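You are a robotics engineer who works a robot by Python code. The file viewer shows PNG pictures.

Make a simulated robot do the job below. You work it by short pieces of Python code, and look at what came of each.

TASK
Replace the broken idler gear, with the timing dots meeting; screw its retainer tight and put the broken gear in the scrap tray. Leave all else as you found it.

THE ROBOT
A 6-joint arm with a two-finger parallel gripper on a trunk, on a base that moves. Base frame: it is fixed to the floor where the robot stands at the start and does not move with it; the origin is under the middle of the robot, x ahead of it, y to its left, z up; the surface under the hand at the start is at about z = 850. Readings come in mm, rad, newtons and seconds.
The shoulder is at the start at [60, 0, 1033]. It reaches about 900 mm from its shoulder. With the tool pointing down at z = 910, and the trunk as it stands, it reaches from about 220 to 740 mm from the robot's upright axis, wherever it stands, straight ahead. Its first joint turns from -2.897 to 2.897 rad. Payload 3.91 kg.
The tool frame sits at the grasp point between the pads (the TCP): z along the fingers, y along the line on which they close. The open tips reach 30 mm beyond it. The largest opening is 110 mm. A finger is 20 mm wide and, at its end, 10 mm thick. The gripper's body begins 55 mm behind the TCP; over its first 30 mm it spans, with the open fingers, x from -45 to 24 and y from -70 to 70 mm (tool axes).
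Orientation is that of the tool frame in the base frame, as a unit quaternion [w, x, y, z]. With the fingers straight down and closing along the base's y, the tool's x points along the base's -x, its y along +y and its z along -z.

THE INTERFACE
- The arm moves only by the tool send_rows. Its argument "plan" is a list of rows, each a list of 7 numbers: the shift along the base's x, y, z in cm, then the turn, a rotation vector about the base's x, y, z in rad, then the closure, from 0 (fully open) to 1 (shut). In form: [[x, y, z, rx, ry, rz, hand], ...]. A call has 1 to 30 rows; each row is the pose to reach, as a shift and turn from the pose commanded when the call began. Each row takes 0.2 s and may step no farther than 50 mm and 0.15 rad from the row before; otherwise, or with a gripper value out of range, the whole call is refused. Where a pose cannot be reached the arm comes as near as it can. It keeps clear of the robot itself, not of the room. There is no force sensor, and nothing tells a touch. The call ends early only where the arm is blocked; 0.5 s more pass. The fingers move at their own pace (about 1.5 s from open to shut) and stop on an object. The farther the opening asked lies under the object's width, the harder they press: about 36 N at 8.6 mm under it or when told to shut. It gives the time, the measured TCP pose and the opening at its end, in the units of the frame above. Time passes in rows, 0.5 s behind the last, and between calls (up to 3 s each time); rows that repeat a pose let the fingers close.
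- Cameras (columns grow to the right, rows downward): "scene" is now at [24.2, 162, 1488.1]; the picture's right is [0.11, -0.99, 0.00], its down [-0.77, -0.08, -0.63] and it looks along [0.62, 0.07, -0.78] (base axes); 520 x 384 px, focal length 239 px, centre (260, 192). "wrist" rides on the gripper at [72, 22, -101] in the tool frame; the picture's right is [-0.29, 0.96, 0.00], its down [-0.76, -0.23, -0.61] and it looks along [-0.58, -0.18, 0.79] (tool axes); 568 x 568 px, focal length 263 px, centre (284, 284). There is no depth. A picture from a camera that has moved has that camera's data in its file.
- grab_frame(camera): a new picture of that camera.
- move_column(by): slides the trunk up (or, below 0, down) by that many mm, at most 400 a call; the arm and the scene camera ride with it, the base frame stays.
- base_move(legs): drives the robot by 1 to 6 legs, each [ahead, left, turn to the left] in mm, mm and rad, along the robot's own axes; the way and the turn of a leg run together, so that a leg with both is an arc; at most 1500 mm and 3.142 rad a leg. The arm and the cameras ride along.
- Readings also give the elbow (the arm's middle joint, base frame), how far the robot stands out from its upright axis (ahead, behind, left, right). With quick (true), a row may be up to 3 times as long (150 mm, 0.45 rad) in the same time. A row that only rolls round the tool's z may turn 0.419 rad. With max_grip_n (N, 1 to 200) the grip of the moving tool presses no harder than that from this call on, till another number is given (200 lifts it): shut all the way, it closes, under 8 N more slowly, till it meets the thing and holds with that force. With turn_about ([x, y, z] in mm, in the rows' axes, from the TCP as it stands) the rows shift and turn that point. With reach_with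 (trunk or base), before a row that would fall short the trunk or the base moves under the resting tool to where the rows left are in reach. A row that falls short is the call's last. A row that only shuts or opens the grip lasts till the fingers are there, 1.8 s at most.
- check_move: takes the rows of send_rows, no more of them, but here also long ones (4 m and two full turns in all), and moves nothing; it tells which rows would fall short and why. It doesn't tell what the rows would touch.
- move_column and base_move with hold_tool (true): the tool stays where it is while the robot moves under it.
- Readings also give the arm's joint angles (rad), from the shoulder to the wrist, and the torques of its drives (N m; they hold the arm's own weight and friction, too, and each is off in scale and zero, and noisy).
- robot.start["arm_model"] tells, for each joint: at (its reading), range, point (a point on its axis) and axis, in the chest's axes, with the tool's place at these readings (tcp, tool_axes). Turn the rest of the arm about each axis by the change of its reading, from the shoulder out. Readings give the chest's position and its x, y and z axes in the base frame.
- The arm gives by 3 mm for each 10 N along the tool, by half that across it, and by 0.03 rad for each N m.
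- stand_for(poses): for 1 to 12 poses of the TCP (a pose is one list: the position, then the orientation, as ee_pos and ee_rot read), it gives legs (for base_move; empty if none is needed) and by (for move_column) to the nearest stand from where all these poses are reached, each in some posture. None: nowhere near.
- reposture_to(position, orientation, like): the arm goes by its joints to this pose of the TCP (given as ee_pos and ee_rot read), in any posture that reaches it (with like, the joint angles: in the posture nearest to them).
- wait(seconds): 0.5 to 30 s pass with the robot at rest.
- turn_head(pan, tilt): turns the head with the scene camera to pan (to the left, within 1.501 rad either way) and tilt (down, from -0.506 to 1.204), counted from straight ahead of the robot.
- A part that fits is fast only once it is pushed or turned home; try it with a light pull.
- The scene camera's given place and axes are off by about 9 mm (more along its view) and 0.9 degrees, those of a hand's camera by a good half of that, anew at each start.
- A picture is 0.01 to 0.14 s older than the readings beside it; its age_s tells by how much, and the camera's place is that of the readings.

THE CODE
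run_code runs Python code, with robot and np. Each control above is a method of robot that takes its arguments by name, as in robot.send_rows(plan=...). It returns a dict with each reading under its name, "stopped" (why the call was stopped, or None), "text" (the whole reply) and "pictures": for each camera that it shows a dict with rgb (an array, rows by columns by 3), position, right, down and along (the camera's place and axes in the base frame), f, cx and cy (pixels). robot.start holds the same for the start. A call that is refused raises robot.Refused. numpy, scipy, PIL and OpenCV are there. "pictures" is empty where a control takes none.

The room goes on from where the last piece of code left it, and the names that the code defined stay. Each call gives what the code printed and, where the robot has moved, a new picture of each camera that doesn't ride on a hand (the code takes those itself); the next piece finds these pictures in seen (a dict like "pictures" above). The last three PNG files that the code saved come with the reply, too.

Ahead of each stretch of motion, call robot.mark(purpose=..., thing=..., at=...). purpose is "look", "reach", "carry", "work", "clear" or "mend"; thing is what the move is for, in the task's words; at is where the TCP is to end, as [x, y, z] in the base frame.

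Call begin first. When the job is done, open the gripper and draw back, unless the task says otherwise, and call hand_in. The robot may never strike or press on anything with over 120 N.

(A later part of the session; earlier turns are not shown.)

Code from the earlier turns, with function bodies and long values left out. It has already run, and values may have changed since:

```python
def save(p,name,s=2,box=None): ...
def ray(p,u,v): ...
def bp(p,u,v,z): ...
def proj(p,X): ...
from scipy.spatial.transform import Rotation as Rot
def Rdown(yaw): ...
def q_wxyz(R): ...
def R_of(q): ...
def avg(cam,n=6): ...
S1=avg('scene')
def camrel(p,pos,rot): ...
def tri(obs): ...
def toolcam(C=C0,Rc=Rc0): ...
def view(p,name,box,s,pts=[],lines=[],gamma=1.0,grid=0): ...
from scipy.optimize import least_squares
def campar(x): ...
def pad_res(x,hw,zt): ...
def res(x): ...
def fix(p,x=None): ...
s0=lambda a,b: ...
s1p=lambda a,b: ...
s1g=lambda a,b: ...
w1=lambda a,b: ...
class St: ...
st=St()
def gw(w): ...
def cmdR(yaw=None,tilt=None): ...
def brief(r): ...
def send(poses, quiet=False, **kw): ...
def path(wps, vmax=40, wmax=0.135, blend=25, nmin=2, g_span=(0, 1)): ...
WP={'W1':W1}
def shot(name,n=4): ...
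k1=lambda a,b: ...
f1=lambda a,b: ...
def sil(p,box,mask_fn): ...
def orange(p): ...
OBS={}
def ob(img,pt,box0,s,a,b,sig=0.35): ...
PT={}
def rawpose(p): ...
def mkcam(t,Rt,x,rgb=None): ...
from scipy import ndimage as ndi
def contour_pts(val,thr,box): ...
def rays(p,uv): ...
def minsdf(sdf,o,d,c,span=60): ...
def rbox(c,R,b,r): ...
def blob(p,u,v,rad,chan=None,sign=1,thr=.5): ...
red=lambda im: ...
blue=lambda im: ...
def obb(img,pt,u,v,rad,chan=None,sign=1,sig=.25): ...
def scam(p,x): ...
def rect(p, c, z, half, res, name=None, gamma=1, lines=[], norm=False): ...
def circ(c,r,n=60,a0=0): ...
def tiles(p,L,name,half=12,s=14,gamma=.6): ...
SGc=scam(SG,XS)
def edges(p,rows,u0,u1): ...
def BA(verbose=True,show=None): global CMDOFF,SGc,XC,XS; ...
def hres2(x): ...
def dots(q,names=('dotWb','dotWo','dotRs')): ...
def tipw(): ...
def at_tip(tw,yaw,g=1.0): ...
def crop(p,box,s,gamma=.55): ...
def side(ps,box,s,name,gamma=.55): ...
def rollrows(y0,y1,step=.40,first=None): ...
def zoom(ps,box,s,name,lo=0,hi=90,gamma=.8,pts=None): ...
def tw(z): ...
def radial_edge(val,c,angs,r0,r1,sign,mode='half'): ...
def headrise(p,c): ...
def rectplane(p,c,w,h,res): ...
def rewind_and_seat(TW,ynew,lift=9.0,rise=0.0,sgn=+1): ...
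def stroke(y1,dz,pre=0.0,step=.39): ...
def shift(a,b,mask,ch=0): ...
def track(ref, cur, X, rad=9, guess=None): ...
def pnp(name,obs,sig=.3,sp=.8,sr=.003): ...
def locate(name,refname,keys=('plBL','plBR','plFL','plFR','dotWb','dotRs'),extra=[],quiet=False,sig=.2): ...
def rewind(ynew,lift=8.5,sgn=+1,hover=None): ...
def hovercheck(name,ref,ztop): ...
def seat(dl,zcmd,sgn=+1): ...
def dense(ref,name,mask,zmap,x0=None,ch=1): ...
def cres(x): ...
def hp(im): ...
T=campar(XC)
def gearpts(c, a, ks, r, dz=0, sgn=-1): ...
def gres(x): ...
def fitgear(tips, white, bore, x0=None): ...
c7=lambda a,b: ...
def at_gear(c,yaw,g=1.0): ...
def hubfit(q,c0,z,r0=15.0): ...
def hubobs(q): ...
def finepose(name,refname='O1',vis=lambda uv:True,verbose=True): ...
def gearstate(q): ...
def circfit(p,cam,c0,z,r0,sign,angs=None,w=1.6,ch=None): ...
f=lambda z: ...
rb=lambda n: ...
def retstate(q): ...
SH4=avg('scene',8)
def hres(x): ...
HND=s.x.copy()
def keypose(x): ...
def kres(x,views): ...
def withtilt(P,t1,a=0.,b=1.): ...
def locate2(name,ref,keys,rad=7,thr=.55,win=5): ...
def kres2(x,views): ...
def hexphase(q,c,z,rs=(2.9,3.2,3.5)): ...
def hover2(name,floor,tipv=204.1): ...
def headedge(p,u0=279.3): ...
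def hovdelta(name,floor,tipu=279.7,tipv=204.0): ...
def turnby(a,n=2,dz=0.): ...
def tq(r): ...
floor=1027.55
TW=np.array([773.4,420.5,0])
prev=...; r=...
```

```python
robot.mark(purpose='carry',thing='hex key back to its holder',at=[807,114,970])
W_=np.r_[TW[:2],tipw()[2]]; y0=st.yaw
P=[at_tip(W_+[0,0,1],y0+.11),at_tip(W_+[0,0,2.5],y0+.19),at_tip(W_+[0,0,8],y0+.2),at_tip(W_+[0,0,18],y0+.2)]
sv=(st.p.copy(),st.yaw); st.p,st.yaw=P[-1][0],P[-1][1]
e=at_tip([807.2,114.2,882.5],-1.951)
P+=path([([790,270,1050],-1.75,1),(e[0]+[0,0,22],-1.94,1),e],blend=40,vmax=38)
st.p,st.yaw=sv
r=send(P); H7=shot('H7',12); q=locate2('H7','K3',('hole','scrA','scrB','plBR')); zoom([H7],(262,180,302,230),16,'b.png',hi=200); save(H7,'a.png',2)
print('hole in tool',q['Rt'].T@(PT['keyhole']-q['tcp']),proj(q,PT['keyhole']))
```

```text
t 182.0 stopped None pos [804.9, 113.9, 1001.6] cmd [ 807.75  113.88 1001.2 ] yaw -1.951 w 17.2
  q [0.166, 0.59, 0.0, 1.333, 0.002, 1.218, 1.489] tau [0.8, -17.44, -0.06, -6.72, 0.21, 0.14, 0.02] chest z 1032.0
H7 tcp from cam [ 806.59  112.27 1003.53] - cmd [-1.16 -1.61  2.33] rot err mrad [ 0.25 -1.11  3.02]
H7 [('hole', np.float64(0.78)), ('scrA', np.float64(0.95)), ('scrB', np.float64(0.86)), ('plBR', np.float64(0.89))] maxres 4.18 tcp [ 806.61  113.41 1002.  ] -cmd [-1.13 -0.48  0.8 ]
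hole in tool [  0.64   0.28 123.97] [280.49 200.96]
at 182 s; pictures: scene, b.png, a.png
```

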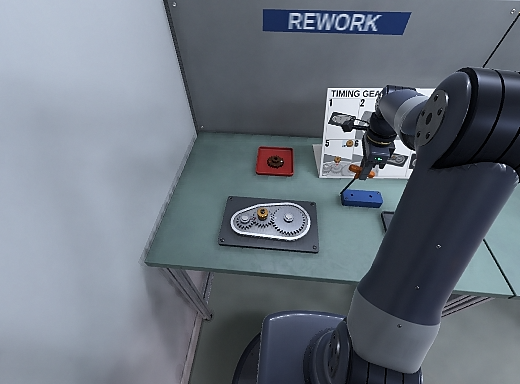

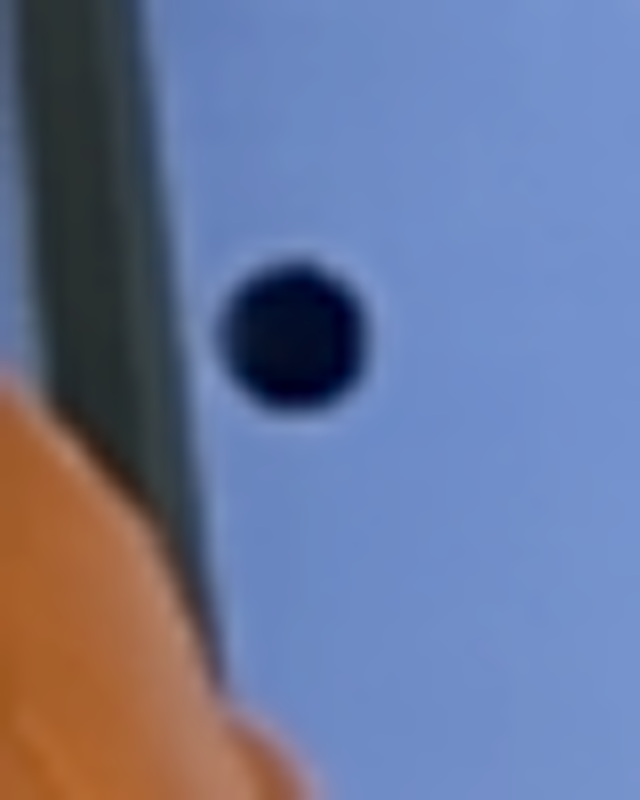

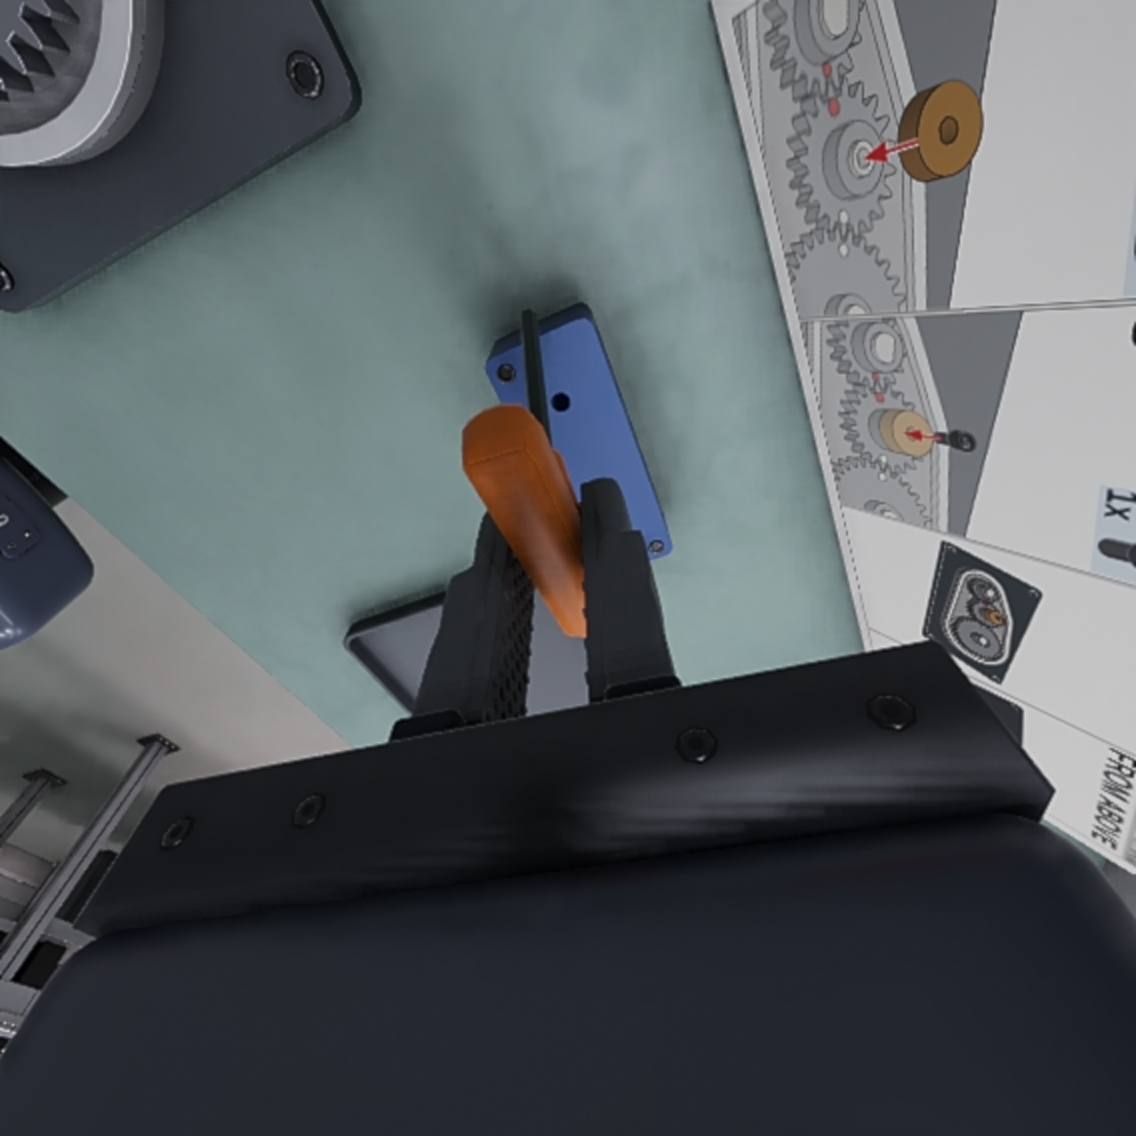

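```python
H7=shot('H7',16); SH7=avg('scene',10)
view(H7,'a.png',(220,145,320,330),6,gamma=.7); view(SH7,'b.png',(330,140,400,212),14)
side([S1,SH4,SH7],(240,198,290,232),10,'c.png',.8)
```

```text
H7 tcp from cam [ 806.59  112.27 1003.53] - cmd [-1.16 -1.61  2.33] rot err mrad [ 0.25 -1.11  3.02]
at 182 s; pictures: a.png, b.png, c.png
```

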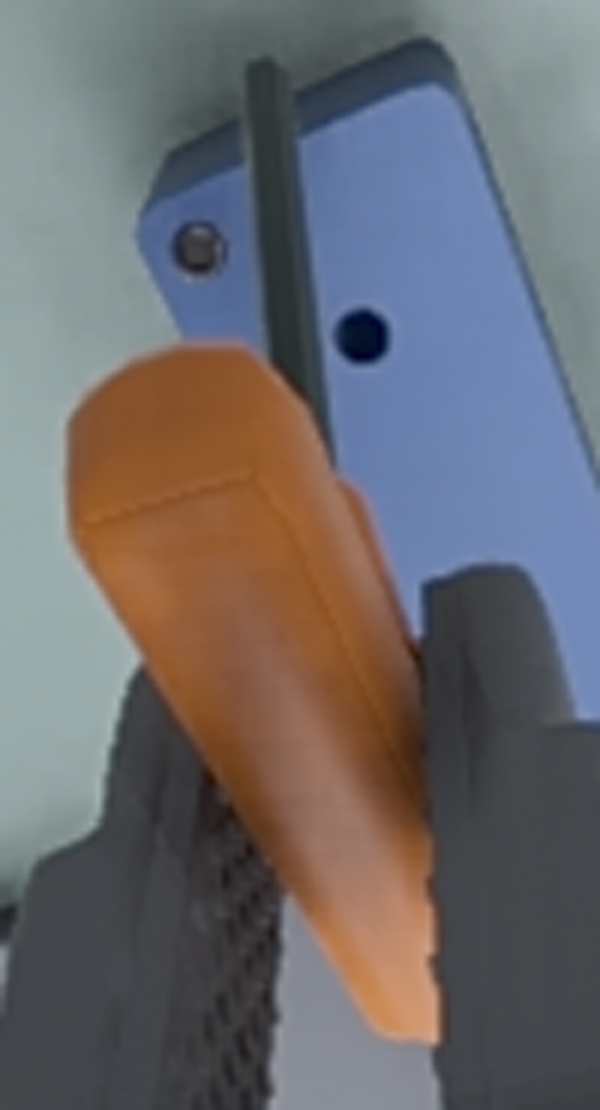

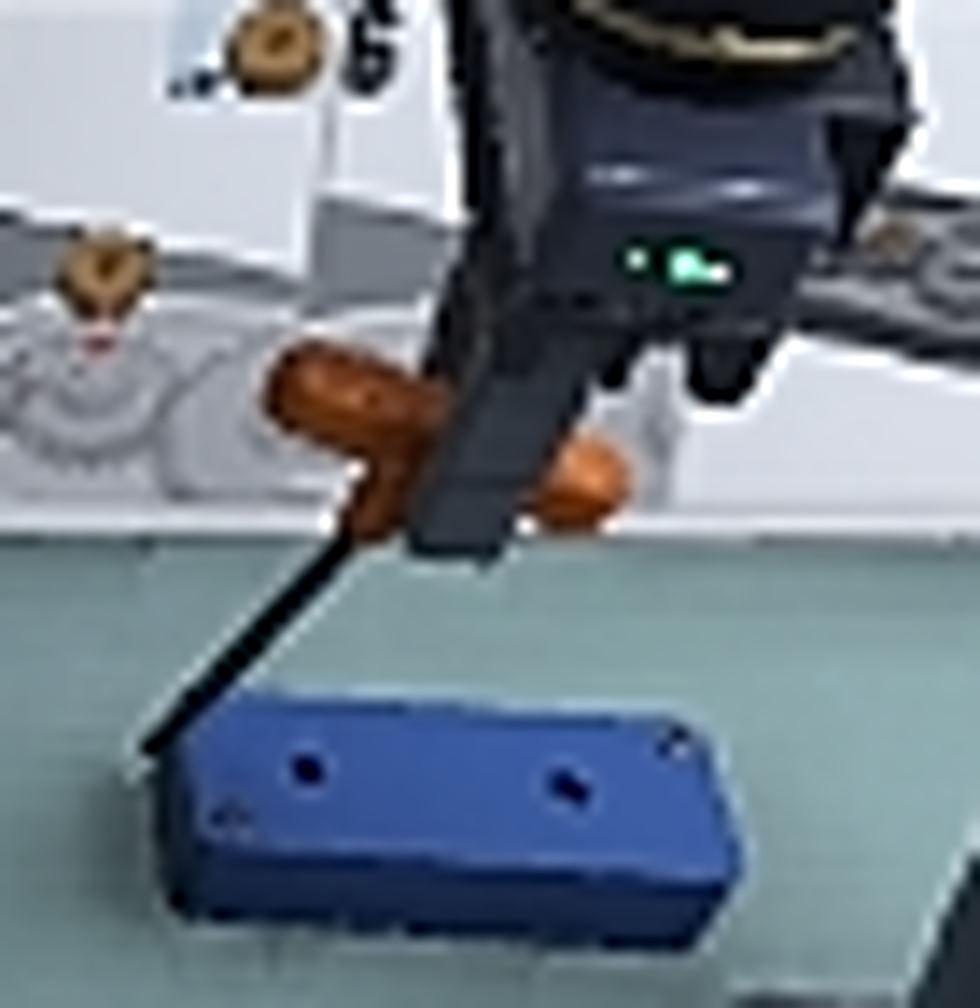

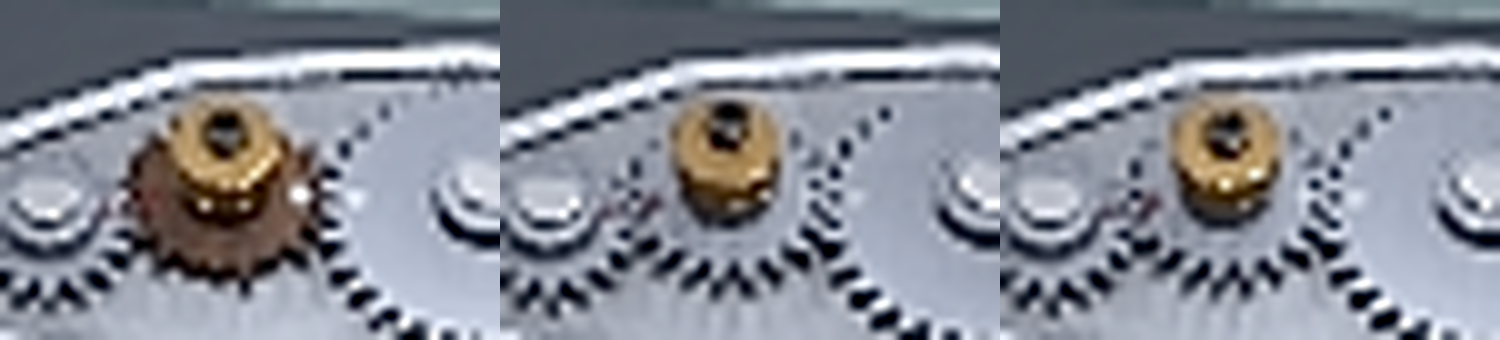

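```python
ob('H7','keyhole',(262,180),16,294,336,.2); ob('H7','scrA',(220,145),6,199,249,.35); ob('H7','plBR',(0,0),2,304,74,.5); ob('H7','scrB',(0,0),2,656,546,.5)
h7,e=pnp('H7',[(PT[k],OBS[('H7',k)][:2]) for k in('keyhole','scrA','plBR','scrB')],.35); print(e,h7['tcp'],h7['tcp']-st.p)
cK=contour_pts(orange(WP['H7']),22,(225,198,300,325)); cK=cK[(cK[:,1]<218)|((cK[:,0]<268+(cK[:,1]-290)*.2)&(cK[:,1]<322))|((cK[:,1]>300)&(cK[:,0]<288))]
cK=cK[~((cK[:,0]>262)&(cK[:,1]<222))]
Ek=[]
g=WP['H7']['rgb'][...,2].astype(float)
for v in range(158,200,3):
    uc=263.7+(v-157)*(269-263.7)/(200-157); us=np.arange(-8,8,.1); pr=ndi.map_coordinates(g,[np.full(len(us),v),uc+us-.5],order=3); d=ndi.gaussian_filter1d(pr,5,order=1)
    Ek.append((uc+(us[np.argmin(d[:80])]+us[80+np.argmax(d[80:])])/2,v+.5))
Ek=np.array(Ek); print(Ek[:,0])
SL=[(330+a/14,140+b/14) for a,b in [(345,541),(290,600),(232,663),(180,718)]]
# local scene offset from the two holes
so=np.mean([np.array([330+a/14,140+b/14])-proj(SGc,PT[k]) for k,(a,b) in(('keyhole',(307,768)),('hole',(568,787)))],0); print('scene offset',so)
def keym(x):
    R=Rot.from_rotvec(x[3:6]).as_matrix(); return x[:3],R,x[:3]+R[:,2]*116.3
def linedist(a,b,P): d=(b-a)/np.linalg.norm(b-a); w=np.asarray(P)-a; return d[0]*w[...,1]-d[1]*w[...,0]
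def kr(x):
    c,R,tp=keym(x); f=rbox(c,R,HND[4:7],HND[7]); W=lambda X:h7['tcp']+h7['Rt']@X
    return np.r_[minsdf(f,*rays(T,cK),c)/.25/3,linedist(proj(T,c),proj(T,tp),Ek)/.3,(proj(T,tp+R[:,0]*3.0)[1]-(145+58/6))/.4,
       linedist(proj(SGc,W(c))+so,proj(SGc,W(tp))+so,SL)/.3,(proj(SGc,W(tp))+so-[330+147/14,140+752/14])/.7,c[1]/.3,x[5]/.01]
s=least_squares(kr,[3,0,12,0,.3,0],loss='soft_l1'); KK=s.x.copy(); c,R,tp=keym(KK); print(KK[:3],KK[3:]*1000,'tip',tp,'rms',np.std(s.fun)); print(s.fun[-12:])
print(np.sqrt(np.diag(np.linalg.inv(s.jac.T@s.jac)))*[1,1,1,1000,1000,1000]); print('tip world',h7['tcp']+h7['Rt']@tp)
```

```text
0.436363932387394 [ 806.64  113.58 1002.15] [-1.11 -0.31  0.95]
[264.62 263.69 264.16 266.78 265.95 266.02 266.34 266.61 266.83 267.2  267.47 267.84 268.26 268.38]
scene offset [-0.18 -0.02]
[ 5.22  0.09 11.05] [ 13.42 271.2   -6.99] tip [ 36.37  -1.56 123.09] rms 0.681165278338409
[ 0.23  0.67  0.11 -0.2  -0.3  -0.08  0.02  0.36  0.71 -0.32  0.3  -0.7 ]
[0.23 0.21 0.58 1.95 2.74 4.57]
tip world [818.72 147.94 879.06]
at 182 s; pictures: none, as the robot has not moved
```

```python
robot.mark(purpose='mend',thing='hex key, swung in the fingers: upright over its hole',at=[811,123,1010])
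Rk=Rot.from_rotvec(KK[3:6]); Rd=Rdown(st.yaw); tl=Rd*Rk.inv()*Rd.inv(); print(tl.as_rotvec())
tip0=st.p+cmdR().apply(tp); tgt=PT['keyhole']+[.8,.2,4.5-.6]; print(tip0,tgt)
def kpose(tipw_,frac,g=1.0):
    t=Rot.from_rotvec(tl.as_rotvec()*frac); return (np.asarray(tipw_)-(t*Rd).apply(tp),st.yaw,g,t)
P=[kpose(tip0+[0,0,8],.05),kpose(tip0+(tgt-tip0)*.3+[0,0,13],.33),kpose(tip0+(tgt-tip0)*.68+[0,0,11],.68),kpose(tip0+(tgt-tip0)*.94+[0,0,5],.94),kpose(tgt,1)]
print(send(P,check=True)['text'])
r=send(P); H8=shot('H8',16); view(H8,'a.png',(235,125,305,215),12,gamma=.7); SH8=avg('scene',8); view(SH8,'b.png',(330,140,400,212),14)
```

```text
[-0.26  0.09 -0.01]
[819.79 148.23 878.11] [808.08 114.6  881.93]
every row is in reach
t 183.3 stopped None pos [805.8, 113.9, 1011.4] cmd [ 807.06  112.78 1010.27] yaw -1.951 w 17.2
  q [0.047, 0.583, 0.0, 1.342, -0.291, 1.232, 1.716] tau [0.05, -17.73, 0.14, -6.39, -0.15, 0.02, 0.14] chest z 1032.0
H8 tcp from cam [ 807.63  113.41 1011.17] - cmd [0.56 0.63 0.89] rot err mrad [0.75 5.35 3.33]
at 183 s; pictures: scene, a.png, b.png
```

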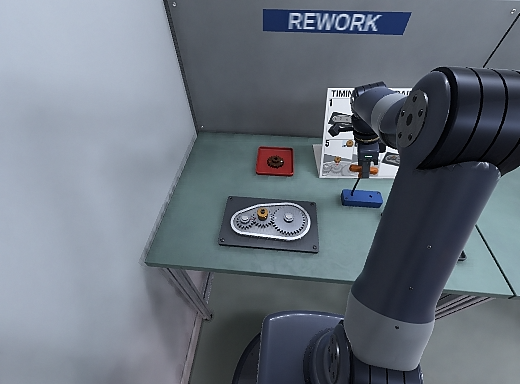

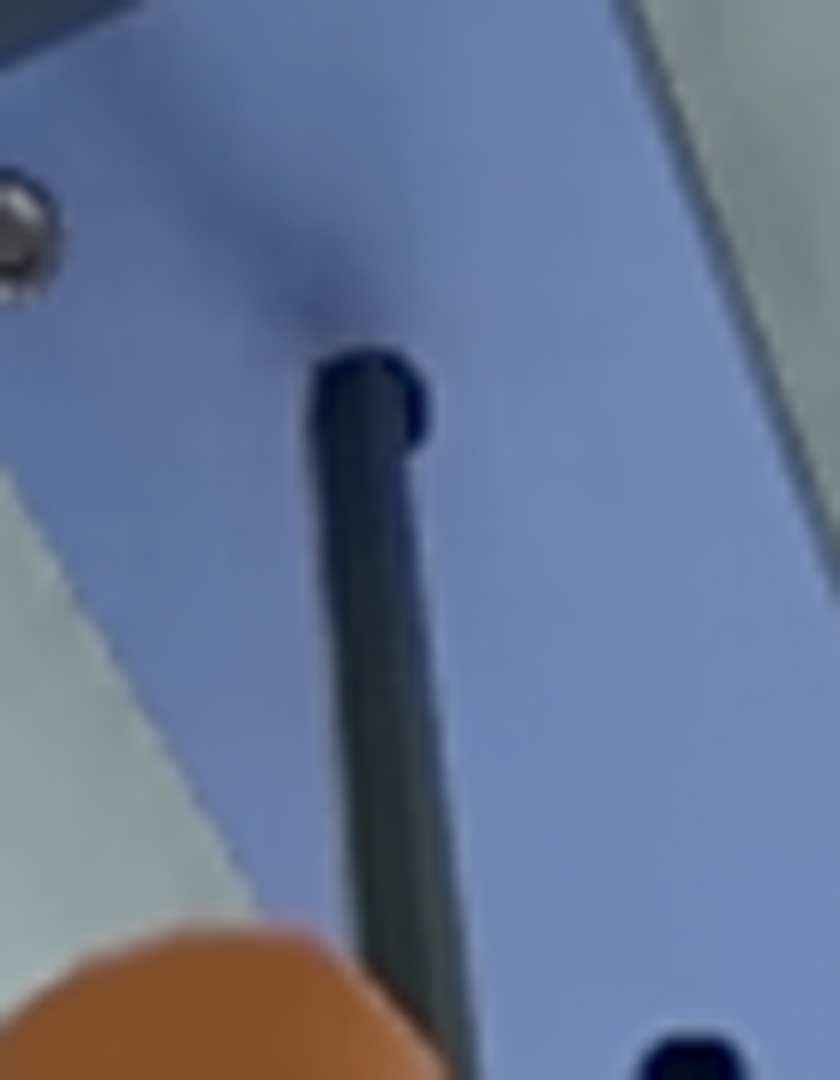

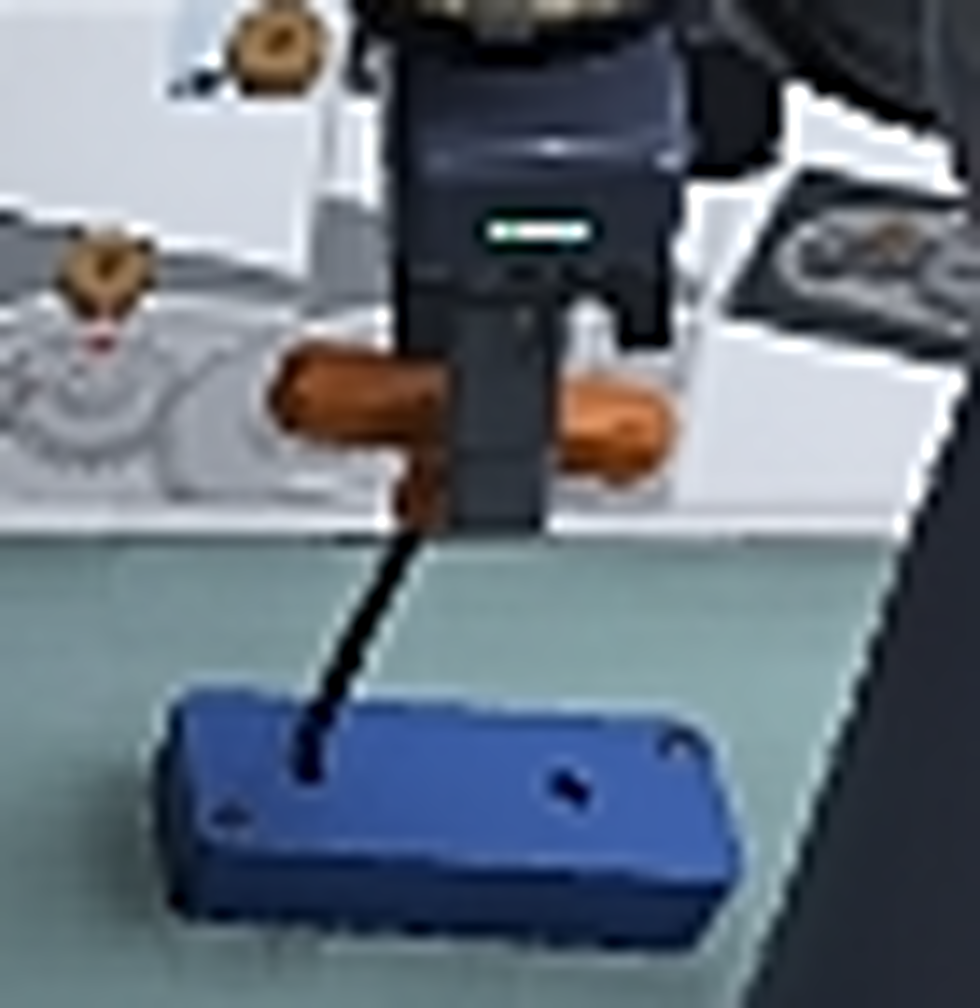

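```python
ob('H8','keyhole',(235,125),12,371,407,.3); obb('H8','hole',292.7,215.3,8,blue,-1); ob('H8','scrA',(235,125),12,8,235,.6)
t=track(h7,fix(WP['H8']),PT['scrB'],rad=7); obs=[(PT[k],OBS[('H8',k)][:2]) for k in('keyhole','hole','scrA')]+([(PT['scrB'],t[0])] if t is not None and t[1]>.7 else [])
h8,e=pnp('H8',obs,.35); print(e,len(obs),h8['tcp']-st.p)
g=WP['H8']['rgb'][...,2].astype(float); E2=[]
for v in range(167,200,3):
    uc=proj(T,tp)[0]+(v-157)*.115; us=np.arange(-8,8,.1); pr=ndi.map_coordinates(g,[np.full(len(us),v),uc+us-.5],order=3); d=ndi.gaussian_filter1d(pr,5,order=1)
    E2.append((uc+(us[np.argmin(d[:80])]+us[80+np.argmax(d[80:])])/2,v+.5))
ld=linedist(proj(T,c),proj(T,tp),np.array(E2)); print(ld,proj(T,tp))
tw_=h8['tcp']+h8['Rt']@tp; dd=PT['keyhole']-tw_; print('tip',tw_,'to go',dd,'axis',h8['Rt']@R[:,2]*1000)
```

```text
H8 hole [292.56 214.85   8.13] from 292.7 215.3
3.3150084235387 4 [0.52 2.45 0.65]
[ 0.01 -0.03 -0.22  0.03  0.19  0.09  0.1   0.06  0.11  0.17 -0.07] [264.57 158.28]
tip [807.91 117.26 882.58] to go [-0.63 -2.86 -4.54] axis [  -5.4     1.65 -999.98]
at 183 s; pictures: none, as the robot has not moved
```

```python
q=fix(WP['H8']); tw_=q['tcp']+q['Rt']@tp; hw=bp(q,265.9,158.9,PT['keyhole'][2]); dd=hw-tw_; print(tw_,hw,dd)
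assert np.hypot(*dd[:2])<3.5
p0=st.p+dd*[1,1,0]*1.05; y=st.yaw; tl_=st.tilt
r=send([(p0+[0,0,-1],y,1,tl_),(p0+[0,0,-4.5],y,1,tl_),(p0+[0,0,-9.5],y,1,tl_)]); H9=shot('H9',6); view(H9,'a.png',(235,125,305,215),10,gamma=.7)
```

```text
[807.95 115.32 882.83] [807.01 112.35 878.03] [-0.94 -2.97 -4.79]
t 184.2 stopped None pos [806.0, 110.4, 1000.9] cmd [ 806.07  109.66 1000.77] yaw -1.951 w 17.2
  q [0.056, 0.595, 0.0, 1.356, -0.293, 1.206, 1.716] tau [0.45, -18.82, 0.12, -6.37, -0.15, -0.03, 0.07] chest z 1032.0
H9 tcp from cam [ 806.5   110.32 1000.71] - cmd [ 0.43  0.66 -0.07] rot err mrad [1.41 5.2  0.41]
at 184 s; pictures: scene, a.png
```

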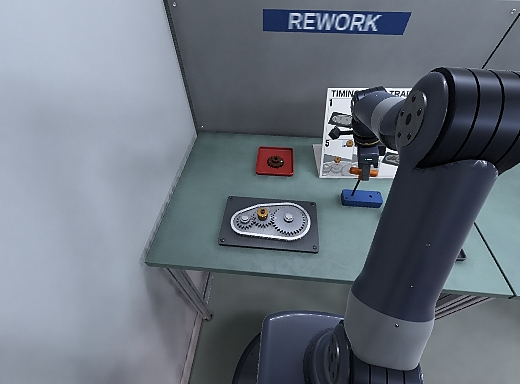

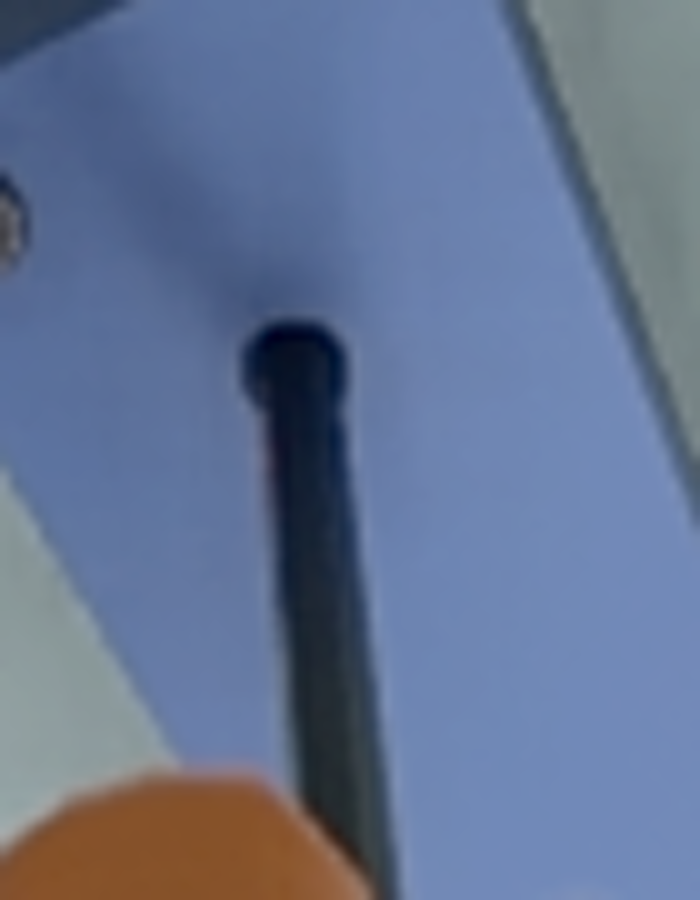

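```python
robot.mark(purpose='carry',thing='hex key into its holder',at=[806,110,980])
y=st.yaw; tl_=st.tilt; p0=st.p+[-.4,0,0]; f=lambda z:np.r_[p0[:2],z]
r=send([(f(992),y,1,tl_),(f(983),y,1,tl_),(f(979.6),y,1,tl_),(f(979.6),y,gw(50),tl_)])
robot.mark(purpose='clear',thing='hex key',at=[690,110,1070])
P=withtilt(path([(f(1045),y,gw(56)),([690,110,1070],y+.35,0.0)],blend=25,vmax=36),Rot.identity(),.3,1)
r=send(P); st.tilt=Rot.identity()
SF=avg('scene',10); Z=shot('Z',8); save(Z,'a.png',2); side([S1,SF],(210,135,470,265),3,'b.png',.9); side([S1,SF],(228,198,312,244),8,'c.png',.9)
```

```text
t 185.5 stopped None pos [805.4, 111.7, 978.4] cmd [805.67 109.66 979.6 ] yaw -1.951 w 50.4
  q [0.056, 0.621, 0.0, 1.386, -0.298, 1.148, 1.735] tau [0.54, -18.25, 0.36, -6.24, -0.06, 0.05, 0.1] chest z 1032.0
t 187.7 stopped None pos [688.1, 109.1, 1068.5] cmd [ 690.  110. 1070.] yaw -1.601 w 109.6
  q [0.311, 0.269, 0.0, 1.573, 0.003, 1.302, 0.993] tau [0.8, -11.49, 0.25, -6.68, 0.24, 0.04, 0.08] chest z 1032.0
Z tcp from cam [ 689.39  108.41 1069.02] - cmd [-0.61 -1.59 -0.98] rot err mrad [ 5.21 -0.5   4.1 ]
at 188 s; pictures: scene, a.png, b.png, c.png
```

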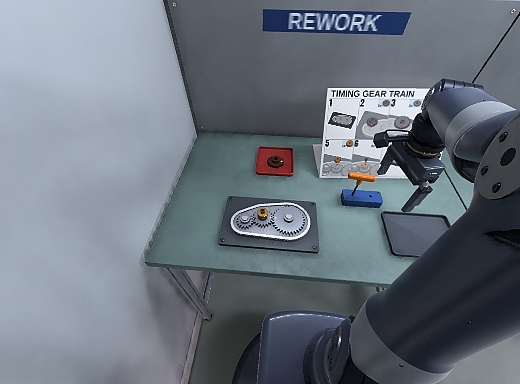

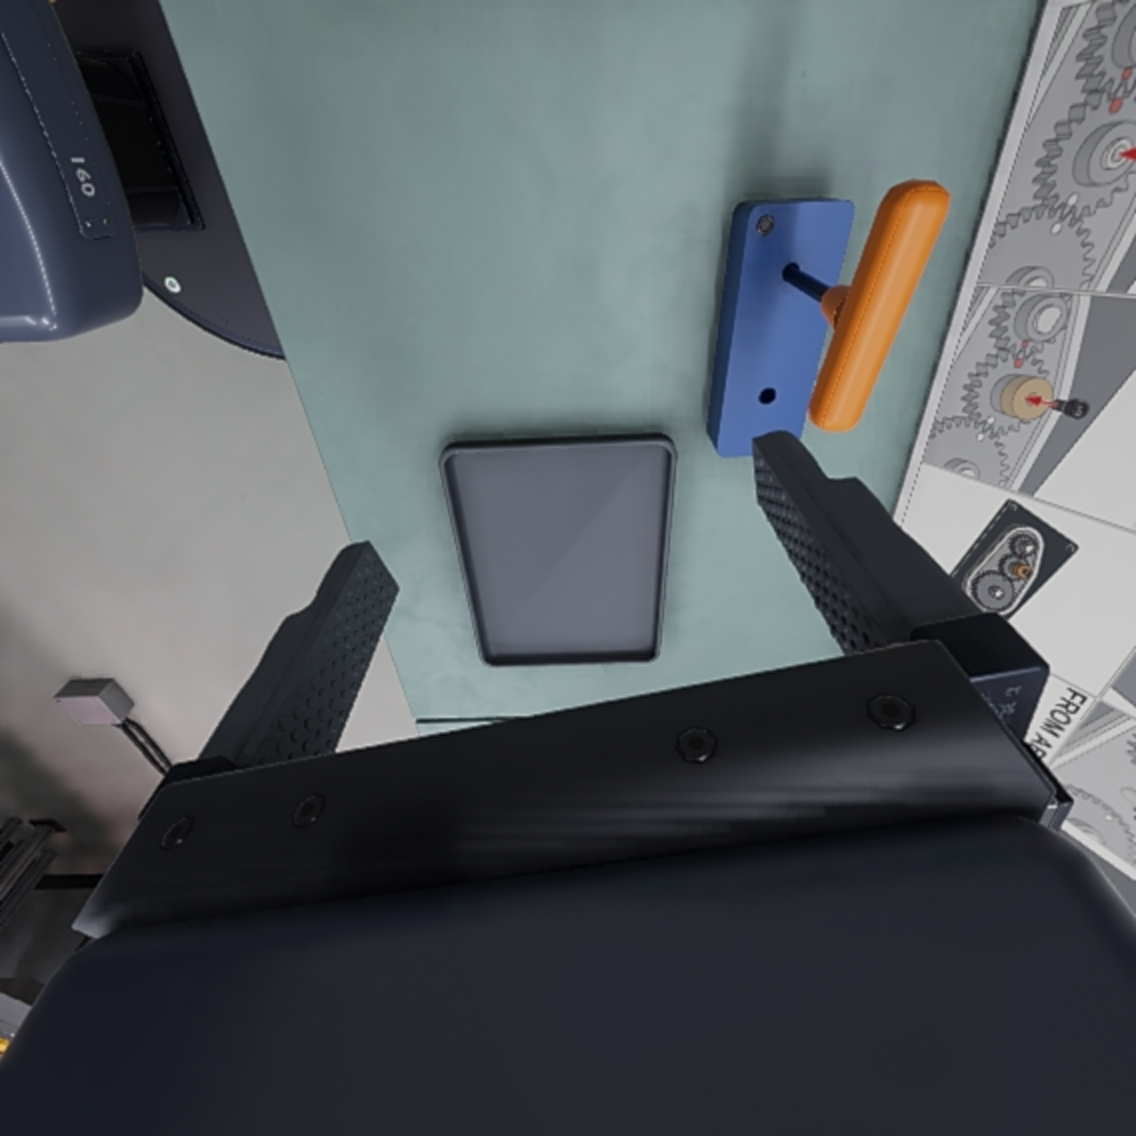

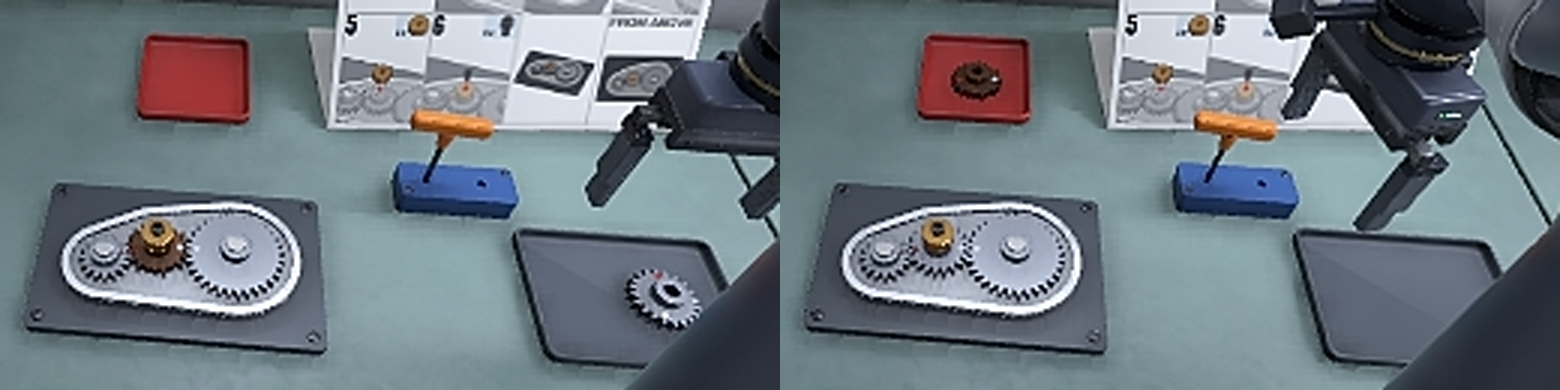

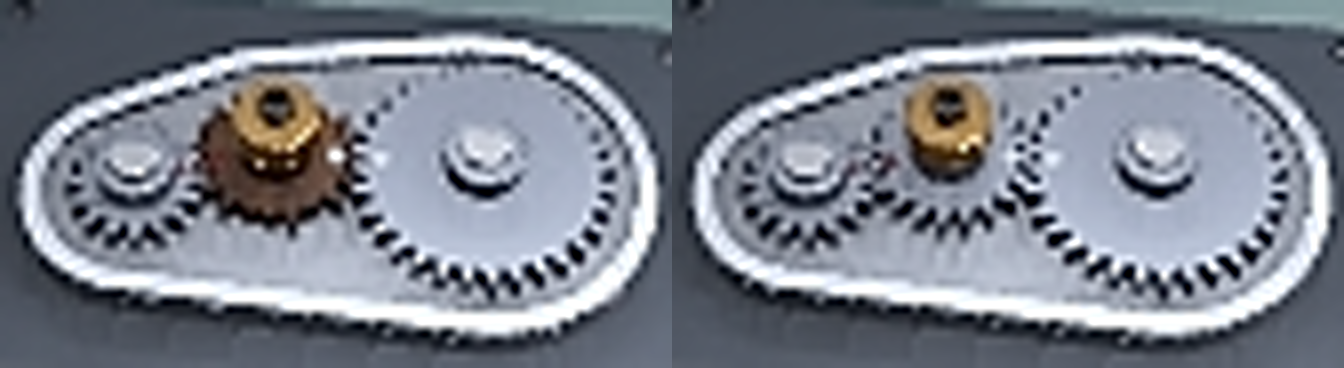

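Request:
hand_in()

```text
Handed in.
```

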